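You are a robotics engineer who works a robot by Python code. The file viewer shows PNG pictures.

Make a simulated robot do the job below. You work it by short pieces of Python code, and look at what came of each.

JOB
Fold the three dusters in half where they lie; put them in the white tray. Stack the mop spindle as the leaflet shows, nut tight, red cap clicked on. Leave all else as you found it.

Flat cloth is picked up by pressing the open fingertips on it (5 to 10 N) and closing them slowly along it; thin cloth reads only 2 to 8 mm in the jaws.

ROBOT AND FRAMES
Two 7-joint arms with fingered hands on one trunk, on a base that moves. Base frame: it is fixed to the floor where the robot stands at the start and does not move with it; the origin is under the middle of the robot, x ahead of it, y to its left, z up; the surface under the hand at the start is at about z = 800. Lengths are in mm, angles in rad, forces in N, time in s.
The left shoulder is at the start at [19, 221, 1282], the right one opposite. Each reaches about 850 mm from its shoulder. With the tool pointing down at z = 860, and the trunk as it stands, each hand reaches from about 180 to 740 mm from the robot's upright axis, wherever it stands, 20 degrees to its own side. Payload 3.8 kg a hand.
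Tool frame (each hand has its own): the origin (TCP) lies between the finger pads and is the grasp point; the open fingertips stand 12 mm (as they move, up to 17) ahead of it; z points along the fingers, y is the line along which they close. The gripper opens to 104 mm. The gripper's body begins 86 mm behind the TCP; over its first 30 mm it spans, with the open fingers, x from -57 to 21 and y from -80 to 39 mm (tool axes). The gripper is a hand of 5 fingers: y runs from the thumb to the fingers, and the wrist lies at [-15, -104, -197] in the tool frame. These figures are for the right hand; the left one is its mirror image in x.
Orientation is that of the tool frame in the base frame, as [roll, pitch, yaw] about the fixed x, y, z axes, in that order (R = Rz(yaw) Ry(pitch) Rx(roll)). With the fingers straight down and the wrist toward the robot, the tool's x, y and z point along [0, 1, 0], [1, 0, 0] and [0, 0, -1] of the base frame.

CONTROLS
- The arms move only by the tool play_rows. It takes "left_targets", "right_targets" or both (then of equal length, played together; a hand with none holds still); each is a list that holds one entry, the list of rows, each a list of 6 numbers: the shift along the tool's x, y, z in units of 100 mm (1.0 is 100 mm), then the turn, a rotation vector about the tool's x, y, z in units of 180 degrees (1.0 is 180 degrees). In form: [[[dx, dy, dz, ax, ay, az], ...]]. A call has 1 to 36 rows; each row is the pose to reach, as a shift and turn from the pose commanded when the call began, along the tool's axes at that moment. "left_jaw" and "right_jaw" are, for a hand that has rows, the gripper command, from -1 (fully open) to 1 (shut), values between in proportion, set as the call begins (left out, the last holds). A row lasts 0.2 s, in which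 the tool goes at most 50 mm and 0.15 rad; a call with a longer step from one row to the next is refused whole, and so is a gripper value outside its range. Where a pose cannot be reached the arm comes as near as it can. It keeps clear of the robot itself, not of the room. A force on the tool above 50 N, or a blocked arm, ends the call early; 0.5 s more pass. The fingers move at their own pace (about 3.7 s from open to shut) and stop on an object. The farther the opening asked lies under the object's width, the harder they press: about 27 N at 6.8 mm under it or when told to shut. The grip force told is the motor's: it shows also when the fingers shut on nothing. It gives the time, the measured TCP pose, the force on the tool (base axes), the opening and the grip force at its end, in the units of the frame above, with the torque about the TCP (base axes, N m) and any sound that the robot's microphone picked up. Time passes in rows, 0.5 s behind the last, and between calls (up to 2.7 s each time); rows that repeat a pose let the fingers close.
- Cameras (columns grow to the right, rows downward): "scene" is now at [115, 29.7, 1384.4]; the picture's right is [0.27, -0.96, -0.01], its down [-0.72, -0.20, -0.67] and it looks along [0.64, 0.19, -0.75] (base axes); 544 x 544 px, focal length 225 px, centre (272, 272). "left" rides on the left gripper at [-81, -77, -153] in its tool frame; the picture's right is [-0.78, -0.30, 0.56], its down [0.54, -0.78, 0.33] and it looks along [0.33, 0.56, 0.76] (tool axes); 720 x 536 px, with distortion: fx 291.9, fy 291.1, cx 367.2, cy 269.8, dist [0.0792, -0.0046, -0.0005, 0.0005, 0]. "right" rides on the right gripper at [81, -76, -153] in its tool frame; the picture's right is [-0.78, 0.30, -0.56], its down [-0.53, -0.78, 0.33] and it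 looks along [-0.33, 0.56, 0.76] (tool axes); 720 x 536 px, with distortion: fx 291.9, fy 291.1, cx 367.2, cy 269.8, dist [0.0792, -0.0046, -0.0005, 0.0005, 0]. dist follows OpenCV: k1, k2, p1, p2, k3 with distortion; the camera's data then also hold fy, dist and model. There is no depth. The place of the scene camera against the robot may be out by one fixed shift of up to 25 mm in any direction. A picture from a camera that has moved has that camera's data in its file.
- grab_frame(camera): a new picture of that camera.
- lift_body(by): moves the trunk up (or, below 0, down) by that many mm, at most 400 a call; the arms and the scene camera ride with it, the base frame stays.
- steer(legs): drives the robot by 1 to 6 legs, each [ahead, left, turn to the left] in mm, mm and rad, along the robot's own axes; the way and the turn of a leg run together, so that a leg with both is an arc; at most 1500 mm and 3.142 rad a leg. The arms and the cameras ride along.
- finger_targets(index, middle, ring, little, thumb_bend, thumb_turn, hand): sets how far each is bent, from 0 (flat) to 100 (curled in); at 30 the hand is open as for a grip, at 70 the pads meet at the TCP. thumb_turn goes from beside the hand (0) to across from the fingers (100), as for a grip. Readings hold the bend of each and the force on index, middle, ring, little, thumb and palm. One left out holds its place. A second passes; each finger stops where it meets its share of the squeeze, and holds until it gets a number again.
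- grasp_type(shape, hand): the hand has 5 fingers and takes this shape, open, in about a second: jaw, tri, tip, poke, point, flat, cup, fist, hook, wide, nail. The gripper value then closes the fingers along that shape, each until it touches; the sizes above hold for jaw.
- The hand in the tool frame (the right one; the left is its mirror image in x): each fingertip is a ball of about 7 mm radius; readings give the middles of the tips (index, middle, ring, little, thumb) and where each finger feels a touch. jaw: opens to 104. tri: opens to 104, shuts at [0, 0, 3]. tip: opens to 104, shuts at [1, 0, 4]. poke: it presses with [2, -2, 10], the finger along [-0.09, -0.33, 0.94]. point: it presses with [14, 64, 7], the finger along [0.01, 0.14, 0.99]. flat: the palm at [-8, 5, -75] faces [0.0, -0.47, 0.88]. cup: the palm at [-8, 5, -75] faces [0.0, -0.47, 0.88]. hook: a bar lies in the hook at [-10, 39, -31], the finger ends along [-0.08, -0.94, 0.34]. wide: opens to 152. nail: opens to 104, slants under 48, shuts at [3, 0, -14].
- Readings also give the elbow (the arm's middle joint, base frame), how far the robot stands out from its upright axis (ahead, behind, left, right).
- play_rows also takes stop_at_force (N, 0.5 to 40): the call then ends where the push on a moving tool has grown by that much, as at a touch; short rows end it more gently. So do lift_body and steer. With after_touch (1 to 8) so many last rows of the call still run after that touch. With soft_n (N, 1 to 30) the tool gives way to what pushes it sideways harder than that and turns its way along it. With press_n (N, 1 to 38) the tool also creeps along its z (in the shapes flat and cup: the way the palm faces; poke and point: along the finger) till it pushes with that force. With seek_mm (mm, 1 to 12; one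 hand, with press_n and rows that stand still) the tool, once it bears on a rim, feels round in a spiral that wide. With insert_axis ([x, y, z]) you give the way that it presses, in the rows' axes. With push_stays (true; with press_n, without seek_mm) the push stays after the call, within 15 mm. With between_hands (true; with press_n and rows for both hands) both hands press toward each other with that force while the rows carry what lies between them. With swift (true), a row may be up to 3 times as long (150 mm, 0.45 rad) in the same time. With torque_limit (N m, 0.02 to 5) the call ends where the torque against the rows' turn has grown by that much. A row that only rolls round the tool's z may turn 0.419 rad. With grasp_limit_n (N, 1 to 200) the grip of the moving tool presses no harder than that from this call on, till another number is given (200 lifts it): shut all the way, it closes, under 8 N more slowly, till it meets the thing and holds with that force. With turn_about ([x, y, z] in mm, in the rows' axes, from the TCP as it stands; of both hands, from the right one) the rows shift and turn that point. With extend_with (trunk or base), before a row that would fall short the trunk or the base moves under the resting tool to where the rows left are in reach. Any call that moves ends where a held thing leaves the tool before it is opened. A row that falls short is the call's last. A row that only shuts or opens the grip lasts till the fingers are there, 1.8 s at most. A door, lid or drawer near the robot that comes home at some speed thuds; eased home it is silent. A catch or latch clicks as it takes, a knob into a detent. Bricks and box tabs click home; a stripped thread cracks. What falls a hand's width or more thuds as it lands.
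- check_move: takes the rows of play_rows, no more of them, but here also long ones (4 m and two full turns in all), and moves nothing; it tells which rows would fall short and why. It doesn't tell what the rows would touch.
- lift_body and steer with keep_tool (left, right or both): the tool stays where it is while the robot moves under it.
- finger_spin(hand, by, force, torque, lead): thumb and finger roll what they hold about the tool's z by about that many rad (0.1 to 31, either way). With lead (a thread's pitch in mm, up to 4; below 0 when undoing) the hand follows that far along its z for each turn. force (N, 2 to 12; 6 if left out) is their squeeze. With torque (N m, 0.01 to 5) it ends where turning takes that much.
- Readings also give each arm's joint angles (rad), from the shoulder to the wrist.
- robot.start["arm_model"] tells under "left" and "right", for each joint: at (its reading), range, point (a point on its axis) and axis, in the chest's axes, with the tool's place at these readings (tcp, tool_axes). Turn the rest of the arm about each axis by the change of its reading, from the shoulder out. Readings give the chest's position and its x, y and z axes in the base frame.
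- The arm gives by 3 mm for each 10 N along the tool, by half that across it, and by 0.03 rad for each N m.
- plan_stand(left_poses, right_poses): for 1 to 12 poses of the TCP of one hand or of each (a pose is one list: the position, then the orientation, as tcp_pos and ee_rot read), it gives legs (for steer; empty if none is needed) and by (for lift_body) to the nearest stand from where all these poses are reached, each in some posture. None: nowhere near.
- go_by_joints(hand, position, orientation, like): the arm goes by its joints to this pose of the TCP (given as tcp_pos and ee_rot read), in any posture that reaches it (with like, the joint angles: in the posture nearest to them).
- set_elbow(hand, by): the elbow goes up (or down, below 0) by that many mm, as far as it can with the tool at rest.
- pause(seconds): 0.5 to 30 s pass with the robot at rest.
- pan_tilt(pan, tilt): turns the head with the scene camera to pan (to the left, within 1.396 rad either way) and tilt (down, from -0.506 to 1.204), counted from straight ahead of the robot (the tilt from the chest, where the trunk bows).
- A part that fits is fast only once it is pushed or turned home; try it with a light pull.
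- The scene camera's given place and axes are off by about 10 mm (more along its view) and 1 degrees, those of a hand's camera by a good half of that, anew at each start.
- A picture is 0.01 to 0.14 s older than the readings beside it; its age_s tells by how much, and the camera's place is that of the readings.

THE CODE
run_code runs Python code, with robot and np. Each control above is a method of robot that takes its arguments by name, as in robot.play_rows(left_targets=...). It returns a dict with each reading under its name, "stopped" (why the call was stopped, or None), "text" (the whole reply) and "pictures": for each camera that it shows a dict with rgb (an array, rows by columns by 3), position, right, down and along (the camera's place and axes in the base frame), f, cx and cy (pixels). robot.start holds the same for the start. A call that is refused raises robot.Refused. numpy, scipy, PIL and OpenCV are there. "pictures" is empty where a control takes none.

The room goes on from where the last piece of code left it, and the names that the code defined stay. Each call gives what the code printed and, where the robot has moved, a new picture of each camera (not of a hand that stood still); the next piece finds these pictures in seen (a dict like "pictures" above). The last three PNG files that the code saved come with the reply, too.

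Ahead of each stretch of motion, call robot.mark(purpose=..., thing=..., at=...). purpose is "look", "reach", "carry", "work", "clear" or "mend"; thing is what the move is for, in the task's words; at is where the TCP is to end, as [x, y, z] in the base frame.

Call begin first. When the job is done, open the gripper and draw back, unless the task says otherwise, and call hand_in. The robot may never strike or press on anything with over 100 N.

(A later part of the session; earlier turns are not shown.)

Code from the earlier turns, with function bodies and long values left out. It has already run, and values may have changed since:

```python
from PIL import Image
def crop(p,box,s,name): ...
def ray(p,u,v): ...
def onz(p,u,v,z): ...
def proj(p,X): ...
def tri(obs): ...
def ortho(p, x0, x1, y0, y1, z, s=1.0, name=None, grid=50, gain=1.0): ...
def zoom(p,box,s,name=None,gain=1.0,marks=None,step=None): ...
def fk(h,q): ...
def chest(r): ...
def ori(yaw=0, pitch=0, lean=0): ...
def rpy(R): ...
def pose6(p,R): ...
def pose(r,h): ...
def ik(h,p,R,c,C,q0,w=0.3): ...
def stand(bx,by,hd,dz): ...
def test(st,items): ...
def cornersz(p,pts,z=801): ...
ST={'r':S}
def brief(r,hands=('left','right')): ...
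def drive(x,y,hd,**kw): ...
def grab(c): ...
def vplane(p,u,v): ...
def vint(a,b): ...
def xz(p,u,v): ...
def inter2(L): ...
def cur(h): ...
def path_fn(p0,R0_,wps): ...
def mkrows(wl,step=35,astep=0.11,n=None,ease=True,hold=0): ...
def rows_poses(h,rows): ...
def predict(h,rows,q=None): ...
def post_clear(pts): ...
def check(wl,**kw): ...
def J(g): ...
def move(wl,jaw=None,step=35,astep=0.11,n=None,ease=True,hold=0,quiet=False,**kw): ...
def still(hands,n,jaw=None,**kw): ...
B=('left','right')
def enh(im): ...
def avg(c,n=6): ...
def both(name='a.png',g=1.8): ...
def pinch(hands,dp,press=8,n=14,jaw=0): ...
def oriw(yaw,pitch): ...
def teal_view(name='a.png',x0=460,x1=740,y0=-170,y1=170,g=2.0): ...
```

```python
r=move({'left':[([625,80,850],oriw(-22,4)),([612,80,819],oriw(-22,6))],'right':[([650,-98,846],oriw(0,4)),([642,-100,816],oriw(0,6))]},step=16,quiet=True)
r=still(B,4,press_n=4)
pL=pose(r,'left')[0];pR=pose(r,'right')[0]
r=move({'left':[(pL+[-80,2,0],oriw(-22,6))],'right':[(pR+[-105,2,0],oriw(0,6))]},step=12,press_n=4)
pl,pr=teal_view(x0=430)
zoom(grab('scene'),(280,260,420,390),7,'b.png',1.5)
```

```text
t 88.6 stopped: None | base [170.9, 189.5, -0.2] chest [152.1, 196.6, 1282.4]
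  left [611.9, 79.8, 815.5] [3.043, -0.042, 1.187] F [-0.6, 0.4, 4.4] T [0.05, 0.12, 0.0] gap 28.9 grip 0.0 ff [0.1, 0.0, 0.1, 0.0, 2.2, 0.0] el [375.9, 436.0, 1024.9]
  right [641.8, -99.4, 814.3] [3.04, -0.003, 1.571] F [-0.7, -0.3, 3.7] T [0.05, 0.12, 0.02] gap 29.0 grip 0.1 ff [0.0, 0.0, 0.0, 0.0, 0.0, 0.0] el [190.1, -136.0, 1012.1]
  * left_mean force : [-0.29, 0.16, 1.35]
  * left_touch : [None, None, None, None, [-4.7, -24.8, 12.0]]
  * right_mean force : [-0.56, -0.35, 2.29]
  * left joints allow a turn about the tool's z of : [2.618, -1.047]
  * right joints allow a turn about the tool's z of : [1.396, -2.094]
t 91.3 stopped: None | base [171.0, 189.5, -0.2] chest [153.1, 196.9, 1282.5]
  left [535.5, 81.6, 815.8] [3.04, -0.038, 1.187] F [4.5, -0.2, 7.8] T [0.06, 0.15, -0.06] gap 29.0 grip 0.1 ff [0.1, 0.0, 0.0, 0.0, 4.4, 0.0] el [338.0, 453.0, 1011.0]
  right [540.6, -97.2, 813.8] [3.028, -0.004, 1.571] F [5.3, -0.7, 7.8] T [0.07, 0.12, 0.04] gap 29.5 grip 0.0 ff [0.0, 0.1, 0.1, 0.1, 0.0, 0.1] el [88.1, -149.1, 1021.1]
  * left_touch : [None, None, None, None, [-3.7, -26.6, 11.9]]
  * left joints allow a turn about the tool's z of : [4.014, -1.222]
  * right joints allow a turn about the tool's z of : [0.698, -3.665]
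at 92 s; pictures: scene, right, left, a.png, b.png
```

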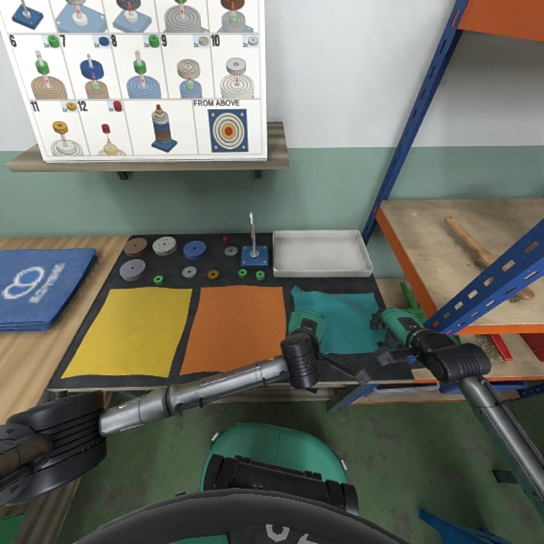

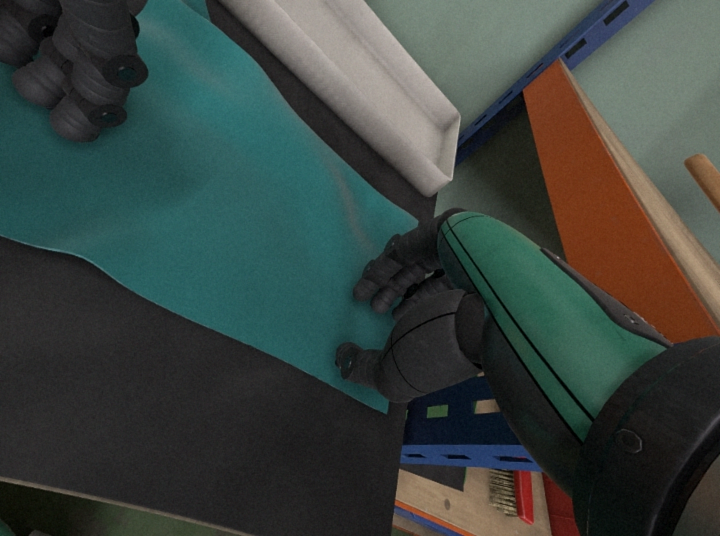

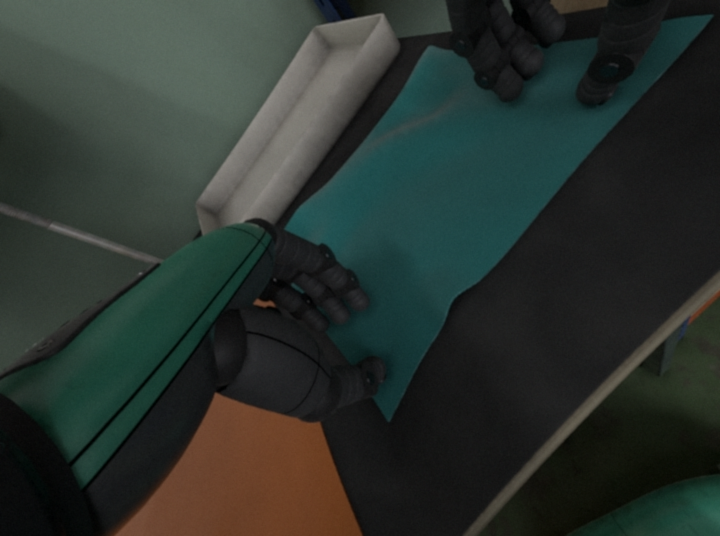

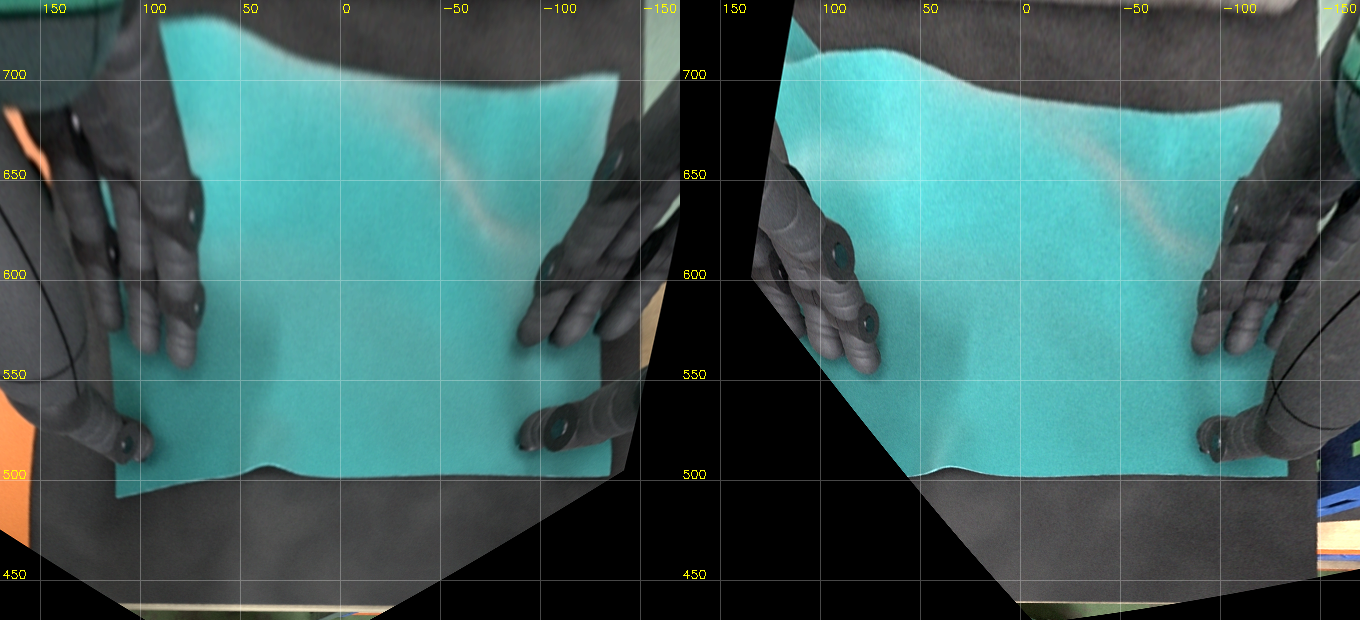

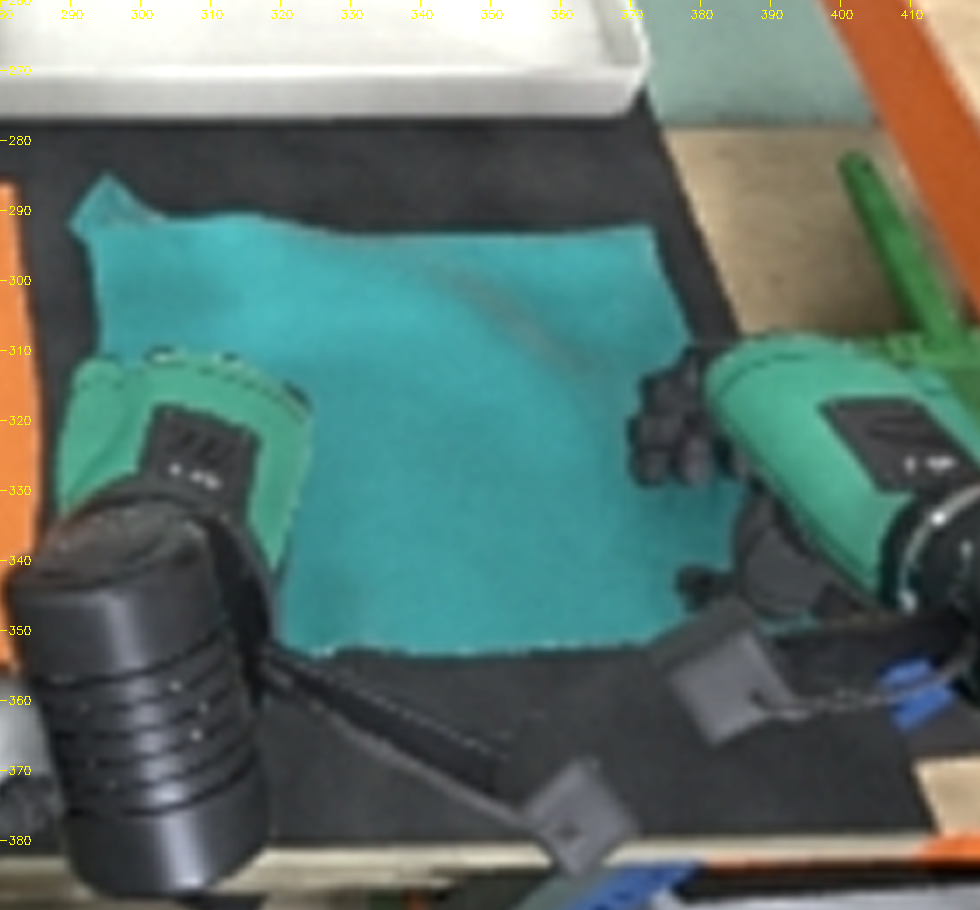

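```python
pL=pose(r,'left')[0];pR=pose(r,'right')[0]
wl={'left':[(pL+[-66,3,0],oriw(-22,6))],'right':[(pR+[-72,0,0],oriw(0,6))]}
check(wl,step=12)
r=move(wl,step=12,press_n=4)
pl,pr=teal_view(x0=400,x1=740)
zoom(grab('scene'),(280,260,420,390),7,'b.png',1.5)
```

```text
8 rows; every row is in reach
left fingertips at the last pose, as now bent (base frame): [[484.0, 71.0, 810.0], [491.0, 87.0, 811.0], [497.0, 103.0, 814.0], [503.0, 116.0, 828.0], [445.0, 93.0, 807.0]]
right fingertips at the last pose, as now bent (base frame): [[487.0, -92.0, 808.0], [488.0, -109.0, 808.0], [486.0, -126.0, 812.0], [488.0, -140.0, 824.0], [444.0, -98.0, 805.0]]
  left maxerr 0.0 q [ 0.2   0.34 -1.21  1.92 -0.39 -1.33  1.1 ] elbow [ 309.  463. 1003.] post 313
  right maxerr 0.0 q [-0.49  0.53 -0.11  2.13  0.25 -0.77  0.22] elbow [  21. -151. 1048.] post 85
t 93.6 stopped: None | base [170.9, 189.5, -0.2] chest [153.3, 196.7, 1282.5]
  left [468.5, 83.6, 814.8] [3.048, -0.04, 1.194] F [2.9, -0.1, 5.1] T [0.02, 0.09, -0.03] gap 30.6 grip 0.0 ff [0.0, 0.0, 0.0, 0.0, 2.7, 0.0] el [304.1, 460.2, 1001.0]
  right [467.8, -97.7, 813.9] [3.039, 0.003, 1.57] F [3.8, -0.2, 6.4] T [0.07, 0.13, 0.03] gap 30.0 grip 0.0 ff [0.1, 0.0, 0.0, 0.0, 0.0, 0.1] el [20.0, -152.1, 1048.0]
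  * left_touch : [None, None, None, None, [-4.4, -25.4, 10.8]]
  * left joints allow a turn about the tool's z of : [4.538, -0.698]
  * right joints allow a turn about the tool's z of : [0.698, -4.363]
at 94 s; pictures: scene, right, left, a.png, b.png
```

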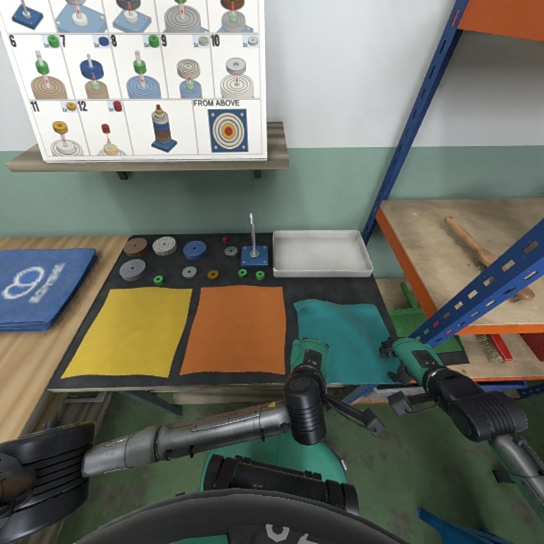

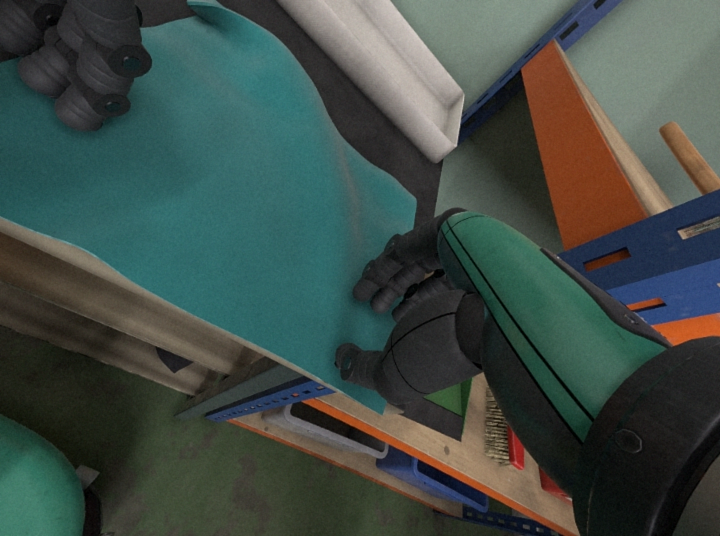

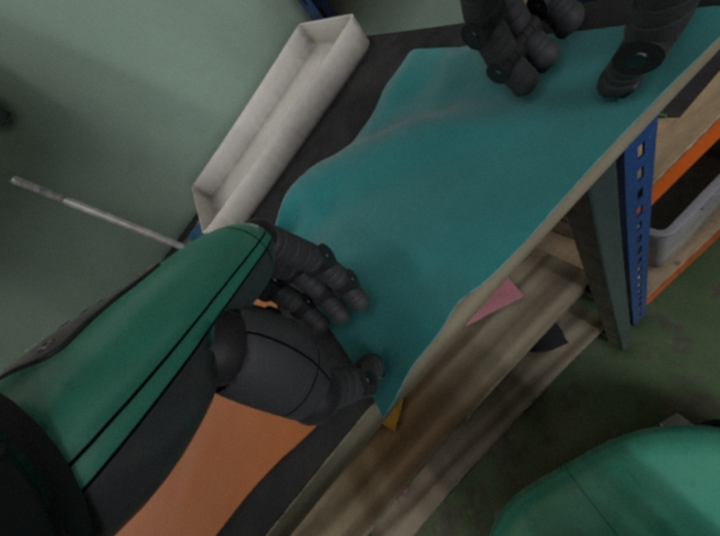

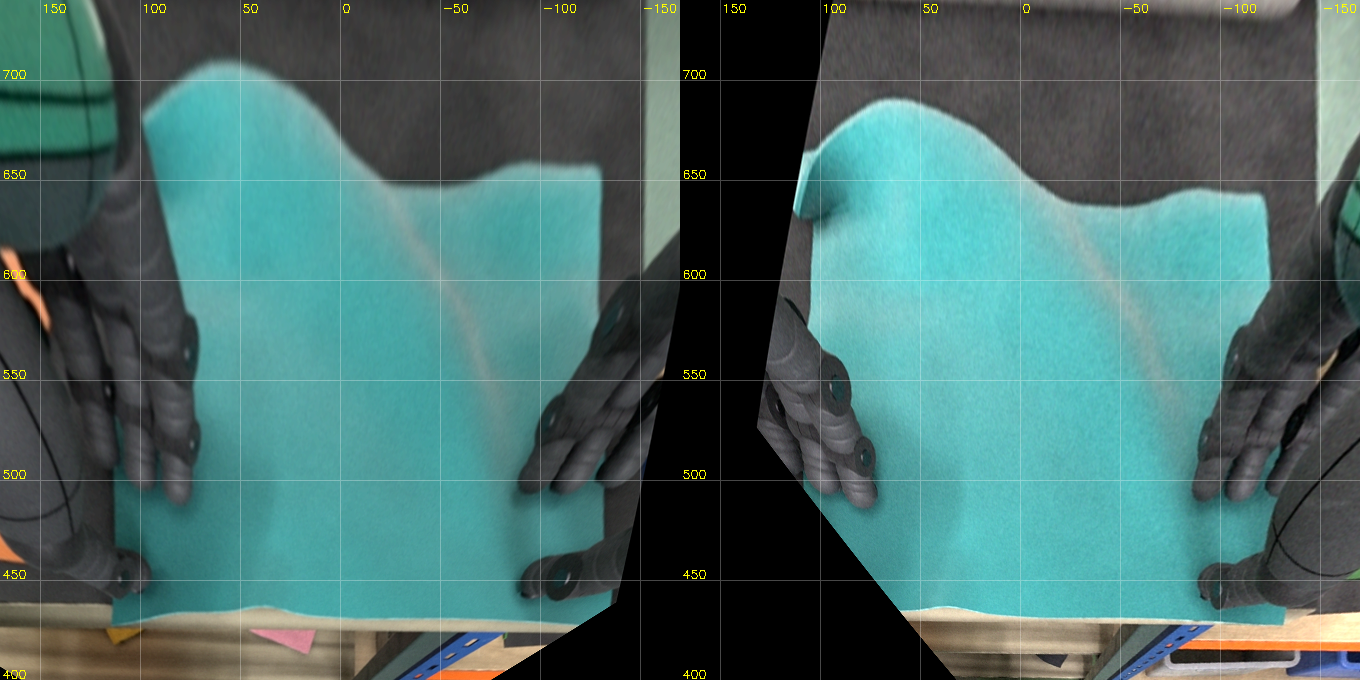

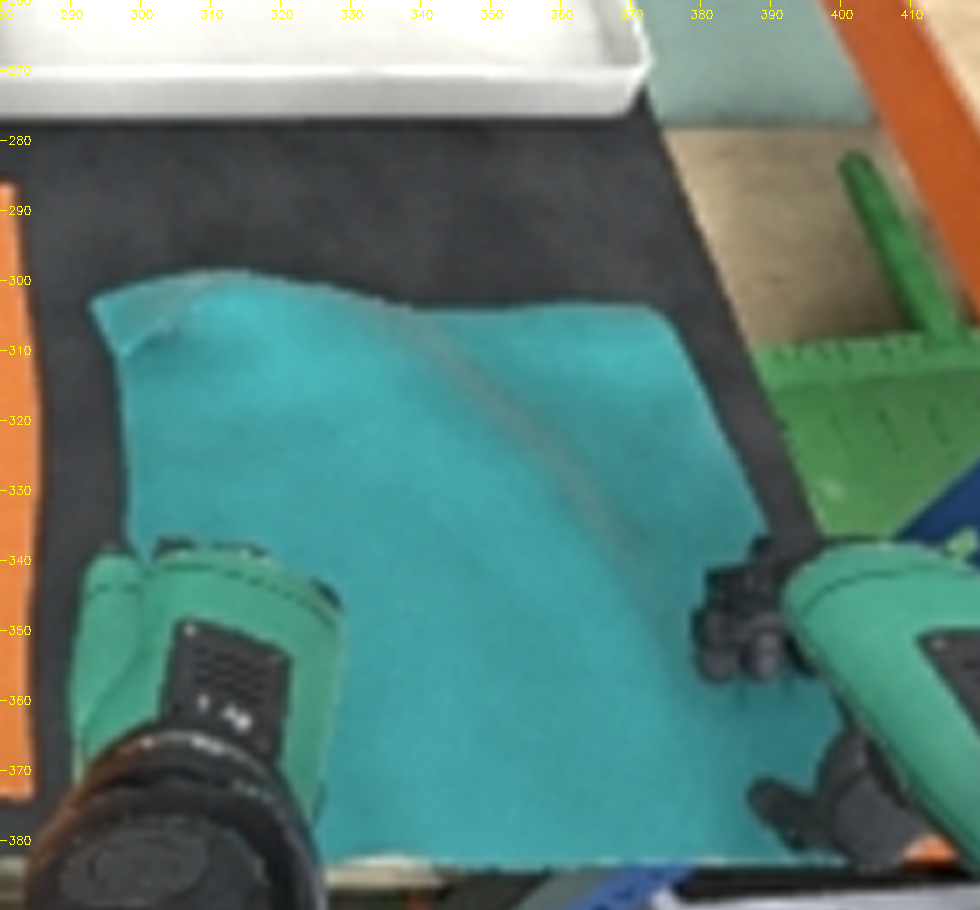

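```python
r=move({'left':[([476,83,827],oriw(-22,3)),([488,83,824],ori(-22,1.2)),([488,83,819],ori(-22,1.2))],'right':[([477,-98,825],oriw(0,3)),([491,-98,821],ori(0,1.2)),([491,-98,816],ori(0,1.2))]},jaw=76,n=10,quiet=True)
r=still(B,5,press_n=6.5)
def shut(hands,press=6.5):
    r=still(hands,16,jaw=0,press_n=press)
    for i in range(3):
        if max(r[h+'_finger_gap'] for h in hands)<14: break
        r=still(hands,5,press_n=press-1.5)
    for h in hands: print(h,r[h+'_fingertips'])
    return r
r=shut(B)
both()
```

```text
t 97.6 stopped: None | base [171.0, 189.5, -0.2] chest [152.4, 196.8, 1282.2]
  left [486.4, 83.2, 813.3] [3.124, 0.004, 1.187] F [-0.2, 0.5, 7.1] T [0.07, 0.21, 0.03] gap 77.4 grip 9.4 ff [0.0, 0.0, 0.0, 0.1, 0.0, 0.0] el [314.9, 458.2, 1004.2]
  right [488.9, -97.4, 810.9] [3.129, 0.0, 1.569] F [1.2, -0.4, 7.2] T [0.02, 0.4, 0.02] gap 78.3 grip 0.1 ff [0.0, 0.0, 0.0, 0.1, 0.0, 0.1] el [57.1, -157.0, 1034.1]
  * left_mean force : [0.29, 0.2, 5.35]
  * right_mean force : [0.94, -0.38, 5.48]
  * left joints allow a turn about the tool's z of : [4.189, -1.047]
  * right joints allow a turn about the tool's z of : [0.873, -3.665]
t 98.8 stopped: stopped in row 1 (left hand): the held thing left the tool; the commanded pose is now the measured one | base [171.0, 189.5, -0.2] chest [152.7, 196.4, 1282.2]
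  left [486.3, 83.3, 813.2] [3.117, 0.004, 1.185] F [-0.4, -0.3, 4.2] T [0.01, 0.01, 0.01] gap 18.3 grip 0.1 ff [0.1, 0.0, 0.1, 0.0, 0.0, 0.0] el [313.9, 459.1, 1003.9]
  right [488.9, -97.2, 811.0] [3.131, 0.0, 1.573] F [0.0, 0.1, 1.8] T [0.01, 0.07, 0.01] gap 54.7 grip 0.0 ff [0.0, 0.0, 0.0, 0.0, 0.0, 0.1] el [58.0, -158.0, 1034.0]
  * left joints allow a turn about the tool's z of : [4.189, -1.047]
  * right joints allow a turn about the tool's z of : [0.873, -3.665]
  * stopped in row 1 (left hand) : the held thing left the tool; the commanded pose is now the measured one
t 100.3 stopped: None | base [171.1, 189.5, -0.2] chest [152.8, 196.5, 1282.1]
  left [486.8, 83.5, 812.6] [3.121, 0.002, 1.185] F [-1.2, 0.3, 0.9] T [-0.03, -0.01, 0.01] gap 0.0 grip 27.0 ff [0.0, 0.0, 0.0, 0.1, 0.0, 0.0] el [315.0, 458.9, 1003.9]
  right [489.6, -97.3, 811.3] [3.127, 0.0, 1.571] F [0.2, -0.5, 4.5] T [0.02, 0.13, 0.01] gap 17.0 grip 0.1 ff [0.1, 0.1, 0.1, 0.1, 0.0, 0.0] el [58.0, -157.2, 1033.9]
  * left_mean force : [-1.91, -0.08, 4.79]
  * right_mean force : [0.0, -0.07, 4.59]
  * left joints allow a turn about the tool's z of : [4.189, -1.047]
  * right joints allow a turn about the tool's z of : [0.873, -3.665]
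t 101.9 stopped: None | base [171.0, 189.5, -0.2] chest [152.1, 196.9, 1282.2]
  left [486.8, 83.2, 812.2] [3.117, 0.003, 1.185] F [0.0, 1.1, 6.3] T [-0.04, 0.0, -0.01] gap 0.0 grip 27.6 ff [0.0, 0.1, 0.0, 0.1, 0.0, 0.0] el [313.9, 459.1, 1004.1]
  right [488.4, -96.9, 810.5] [3.129, -0.002, 1.573] F [-1.6, 0.1, 5.4] T [0.0, 0.15, 0.02] gap 0.0 grip 26.9 ff [0.0, 0.0, 0.0, 0.0, 0.0, 0.0] el [57.1, -157.1, 1033.8]
  * left_mean force : [0.12, 0.69, 4.6]
  * right_mean force : [-1.51, -0.28, 4.97]
  * left joints allow a turn about the tool's z of : [4.189, -1.047]
  * right joints allow a turn about the tool's z of : [0.873, -3.665]
left [[-5.3, 0.3, 3.0], [9.6, 0.2, 1.1], [27.4, -0.7, -0.7], [43.1, 1.5, -11.5], [2.1, -4.1, 0.8]]
right [[5.1, -3.6, 2.3], [-11.8, -4.8, 1.8], [-26.9, -1.5, 0.0], [-43.3, 40.0, -11.9], [1.1, -16.5, 0.5]]
at 102 s; pictures: scene, right, left, a.png
```

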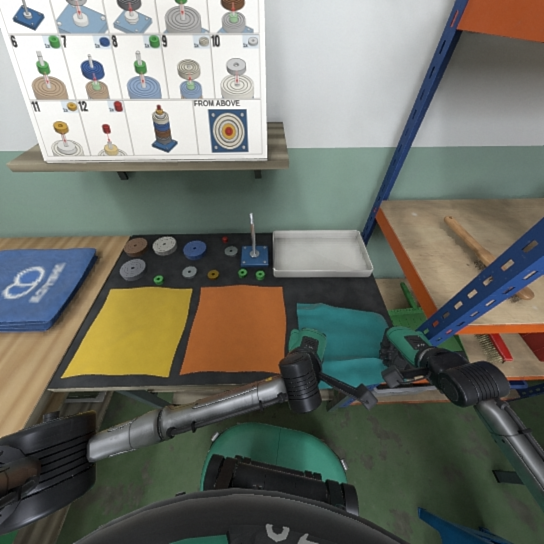

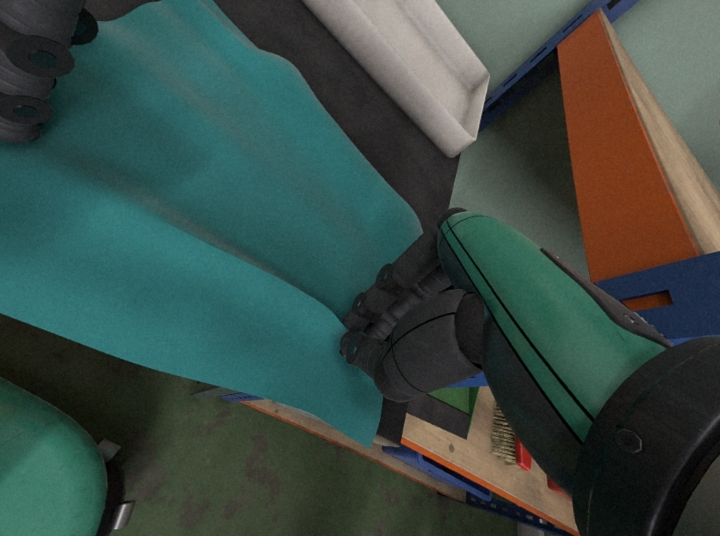

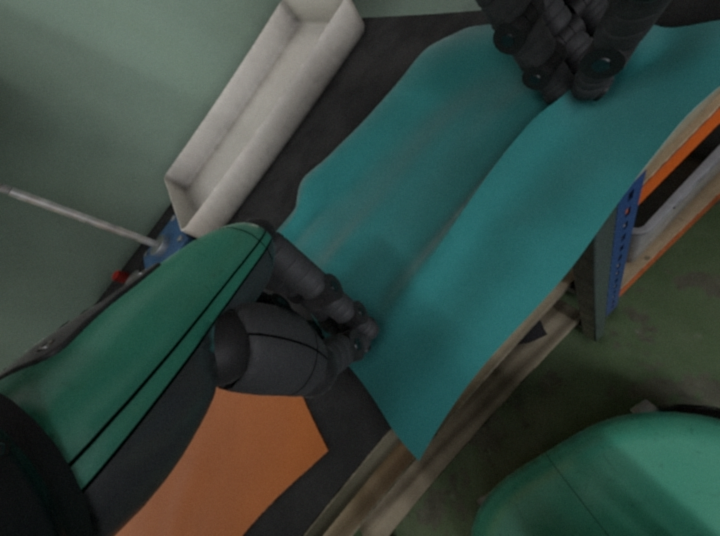

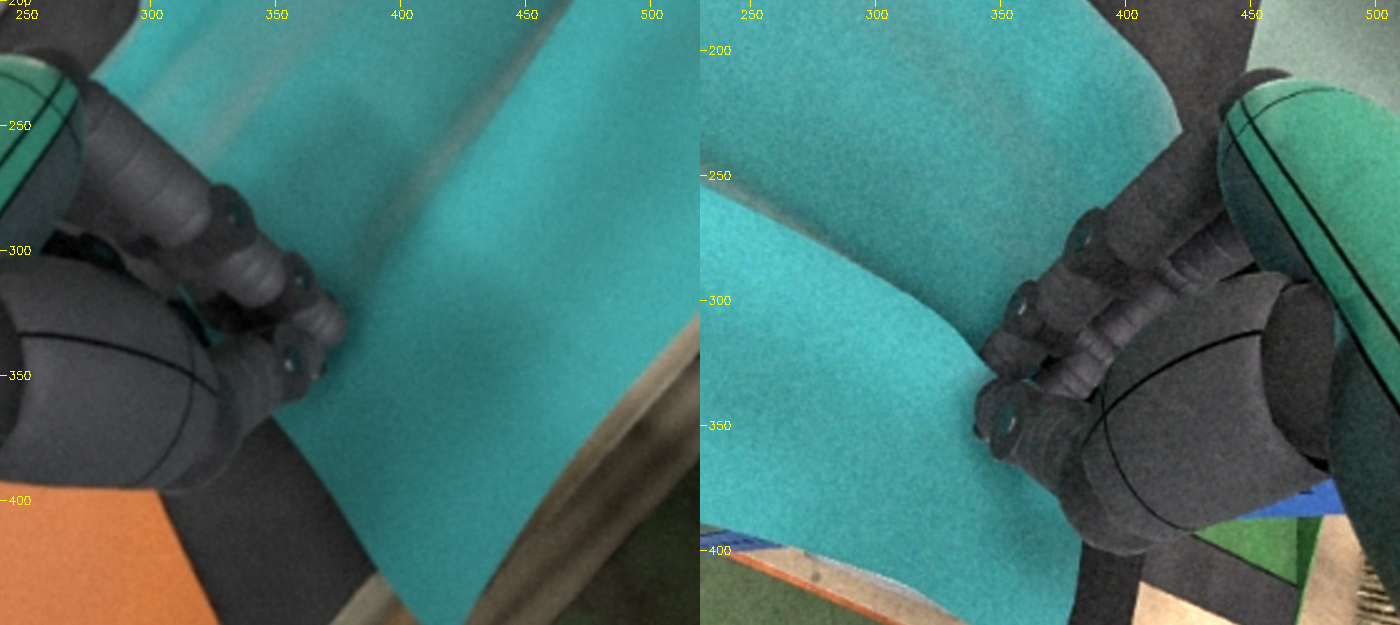

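```python
r=move({'left':[([487,83,840],ori(-22,2)),([510,82,862],ori(-22,5))],'right':[([489,-97,838],ori(0,2)),([512,-97,860],ori(0,5))]},jaw=80,n=12)
pl,pr=teal_view(x0=380,x1=720)
zoom(grab('scene'),(280,260,420,400),7,'b.png',1.5)
```

```text
t 104.7 stopped: None | base [171.0, 189.5, -0.2] chest [153.2, 196.2, 1282.5]
  left [510.4, 82.0, 859.3] [3.058, -0.003, 1.186] F [-0.3, 0.2, -0.6] T [-0.04, -0.08, -0.01] gap 80.0 grip 0.1 ff [0.1, 0.0, 0.0, 0.0, 0.0, 0.0] el [324.8, 457.9, 1007.0]
  right [512.7, -97.9, 858.0] [3.058, 0.002, 1.571] F [0.0, -0.3, -0.1] T [0.05, 0.01, 0.02] gap 80.3 grip 0.1 ff [0.0, 0.0, 0.0, 0.0, 0.0, 0.0] el [67.0, -163.1, 1033.9]
  * left joints allow a turn about the tool's z of : [4.363, -1.222]
  * right joints allow a turn about the tool's z of : [0.873, -3.84]
at 105 s; pictures: scene, right, left, a.png, b.png
```

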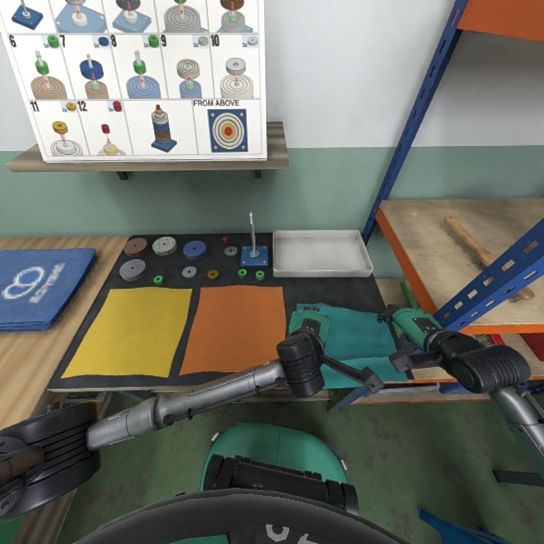

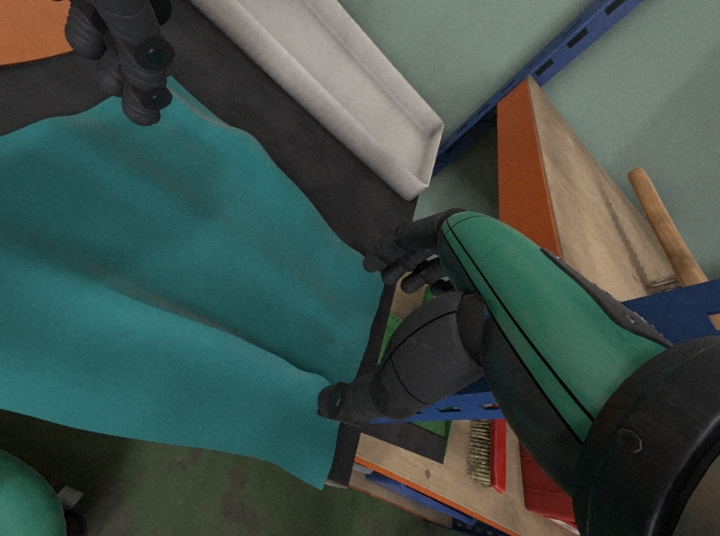

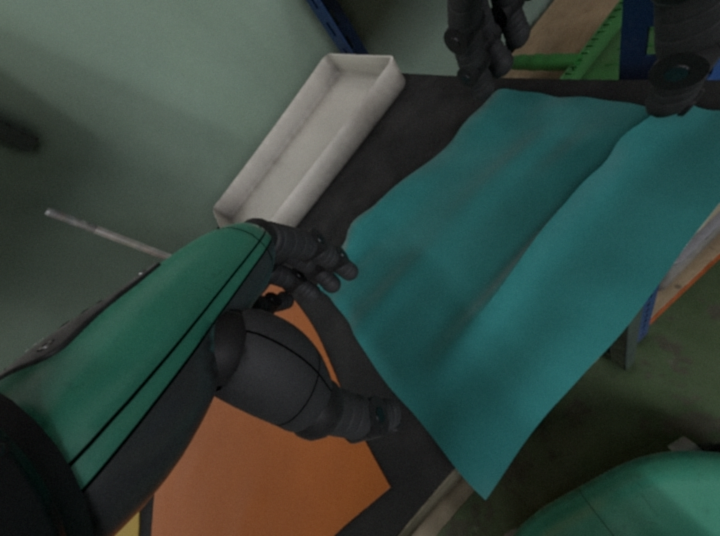

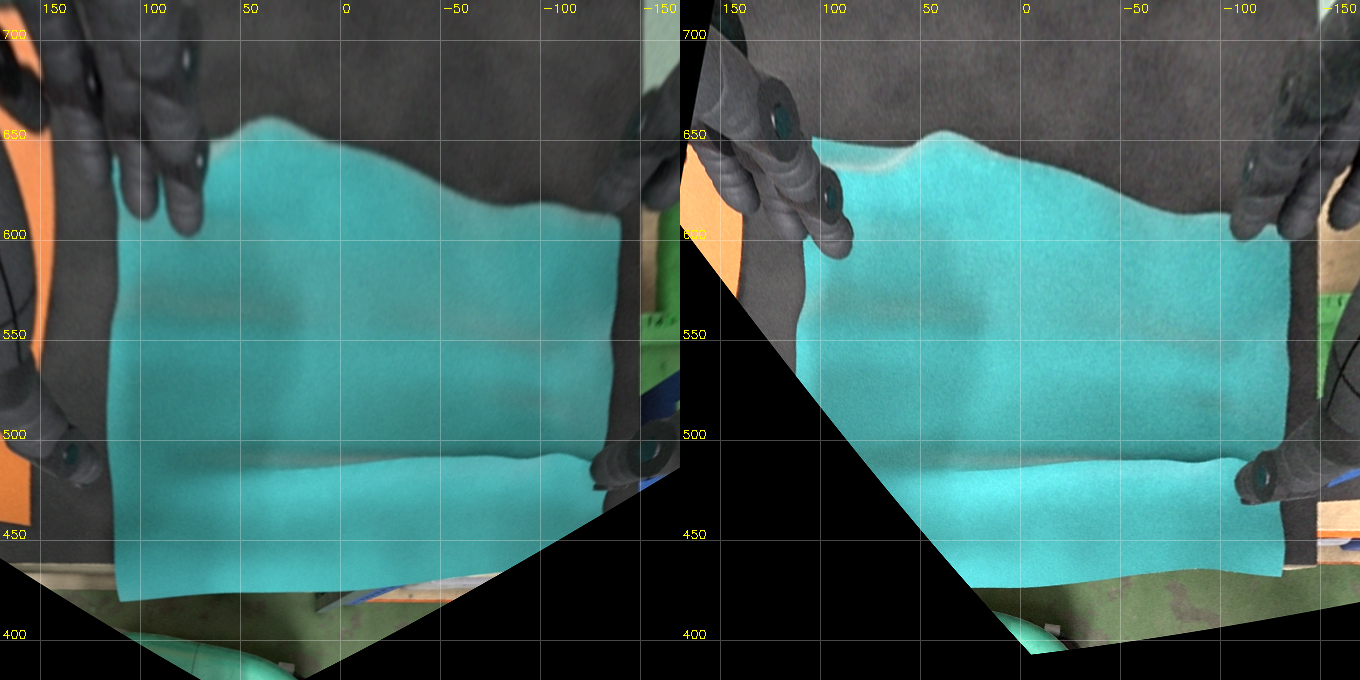

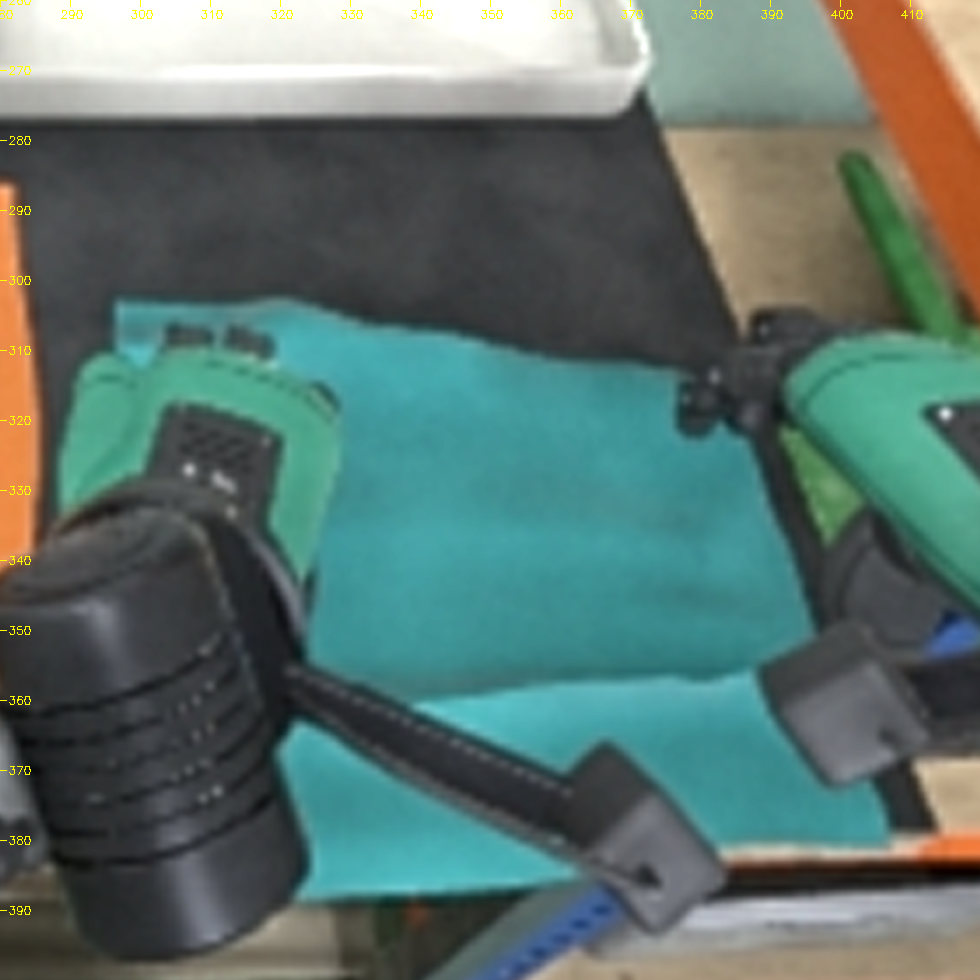

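```python
def lever(r,h):
    F=np.array(r[h+'_wrist_force']);T=np.array(r[h+'_ft_torque']);R=pose(r,h)[1]
    y=R[:,1]; x=R[:,0]
    return float(-(T@x)/max(F[2],0.5)*1000*np.sign(np.cross(y,[0,0,1])@x)*-1)   # mm toward the fingers
def pinch2(hands,dp=None,press=9,n=16,depth=5,jaw=0):
    a={}
    for h in hands:
        d=-np.radians(dp[h] if dp else 1.5)/np.pi
        a[h+'_targets']=[[[0,0,depth/100*(i+1)/n,d*min(1,(i+1)/5),0,0] for i in range(n)]];a[h+'_jaw']=J(jaw)
    r=brief(robot.play_rows(**a,press_n=press),hands)
    for h in hands: print(h,r[h+'_fingertips'])
    return r
robot.mark(purpose='reach',thing='teal duster',at=[531,-102,811])
r=move({'left':[([532,82,835],ori(-22,1)),([535,82,819],ori(-22,0.3))],'right':[([529,-101,833],ori(0,1)),([532,-102,816],ori(0,0.3))]},jaw={'left':64,'right':54},n=6,quiet=True)
r=still(B,5,press_n=9)
print(lever(r,'left'),lever(r,'right'))
both()
```

```text
t 107.6 stopped: None | base [171.0, 189.5, -0.2] chest [151.9, 197.1, 1282.4]
  left [535.0, 81.9, 813.5] [3.131, 0.003, 1.187] F [1.1, 1.7, 9.4] T [0.02, 0.07, -0.01] gap 64.0 grip 0.1 ff [0.1, 0.1, 0.0, 0.0, 0.1, 0.1] el [336.0, 447.0, 1009.0]
  right [532.8, -101.5, 810.9] [3.133, 0.0, 1.571] F [0.1, -0.8, 10.0] T [0.04, 0.32, 0.0] gap 54.0 grip 0.1 ff [0.0, 0.1, 0.1, 0.1, 0.1, 0.1] el [101.0, -157.0, 1021.8]
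  * left_mean force : [0.55, 1.13, 5.67]
  * right_mean force : [0.05, -0.41, 5.5]
  * left joints allow a turn about the tool's z of : [3.84, -1.047]
  * right joints allow a turn about the tool's z of : [1.047, -3.491]
-7.704896493331902 -31.999184643460833
at 108 s; pictures: scene, right, left, a.png
```

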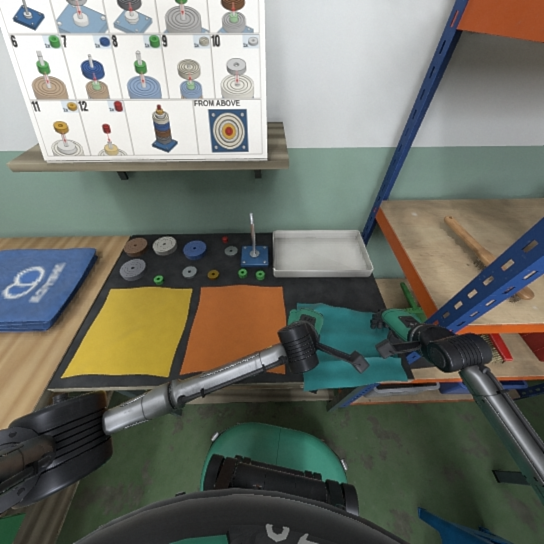

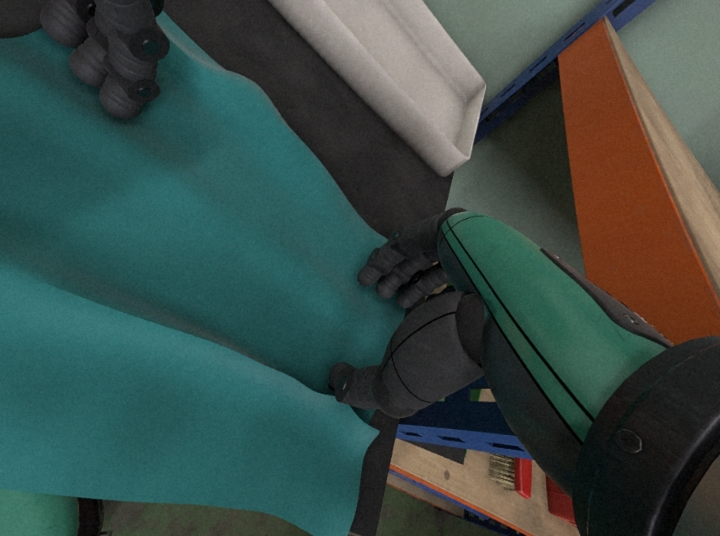

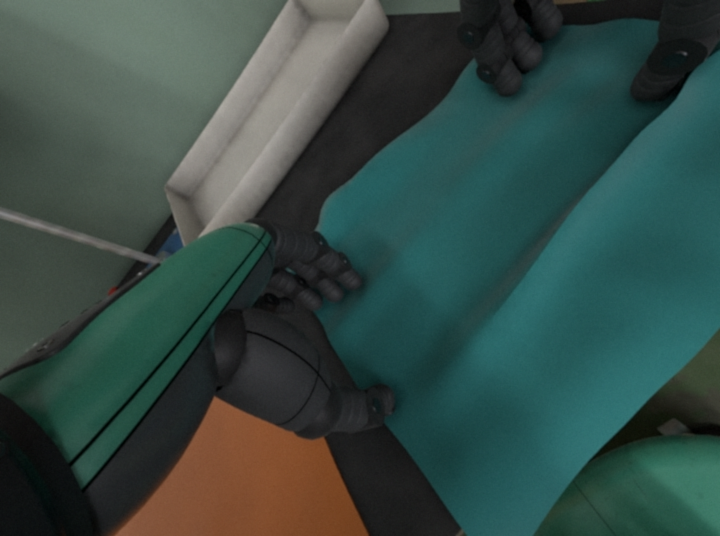

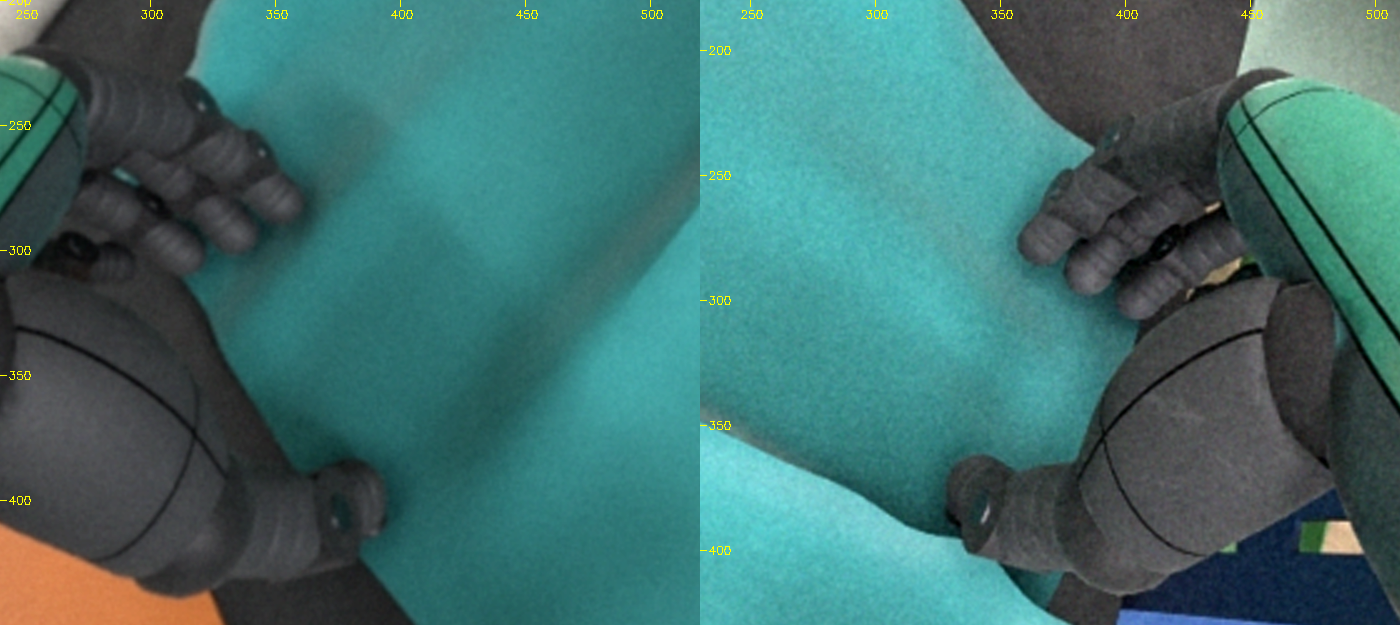

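```python
def tilt(dp,press=9,n=3):
    a={h+'_targets':[[[0,0,0,-np.radians(d)/np.pi,0,0]]*n] for h,d in dp.items()}
    r=robot.play_rows(**a,press_n=press);ST['r']=r
    print({h:(round(lever(r,h)),r[h+'_wrist_force'][2]) for h in dp});return r
r=tilt({'left':-0.3,'right':-1.1})
r=pinch2(B,{'left':1.2,'right':1.2},press=9,n=14,depth=5)
both()
```

```text
{'left': (23, 7.9), 'right': (24, 7.9)}
t 112.5 stopped: stopped in row 14 (left hand): the held thing left the tool; the commanded pose is now the measured one | base [170.8, 189.5, -0.2] chest [152.5, 196.9, 1282.0]
  left [535.8, 80.2, 812.0] [3.11, 0.002, 1.185] F [-1.8, 1.7, 4.9] T [0.0, -0.02, 0.0] gap 2.3 grip 0.0 ff [0.1, 0.1, 0.1, 0.0, 0.0, 0.0] el [334.2, 448.2, 1007.9]
  right [534.5, -99.2, 811.8] [3.117, -0.004, 1.566] F [0.4, 1.0, 2.2] T [0.09, 0.0, 0.03] gap 0.7 grip 27.0 ff [0.1, 0.0, 0.1, 0.0, 0.1, 0.0] el [98.9, -155.0, 1021.1]
  * left joints allow a turn about the tool's z of : [3.84, -1.047]
  * right joints allow a turn about the tool's z of : [1.047, -3.491]
  * stopped in row 14 (left hand) : the held thing left the tool; the commanded pose is now the measured one
left [[-6.0, -2.6, 1.7], [10.9, 16.8, 3.1], [28.0, -0.3, 0.7], [42.9, 1.3, -11.2], [4.8, -1.6, 0.9]]
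right [[7.3, 3.9, 4.4], [-12.0, 9.2, 3.9], [-27.6, 0.0, -0.4], [-43.5, 2.7, -12.2], [-3.6, -1.2, -1.4]]
at 113 s; pictures: scene, right, left, a.png
```

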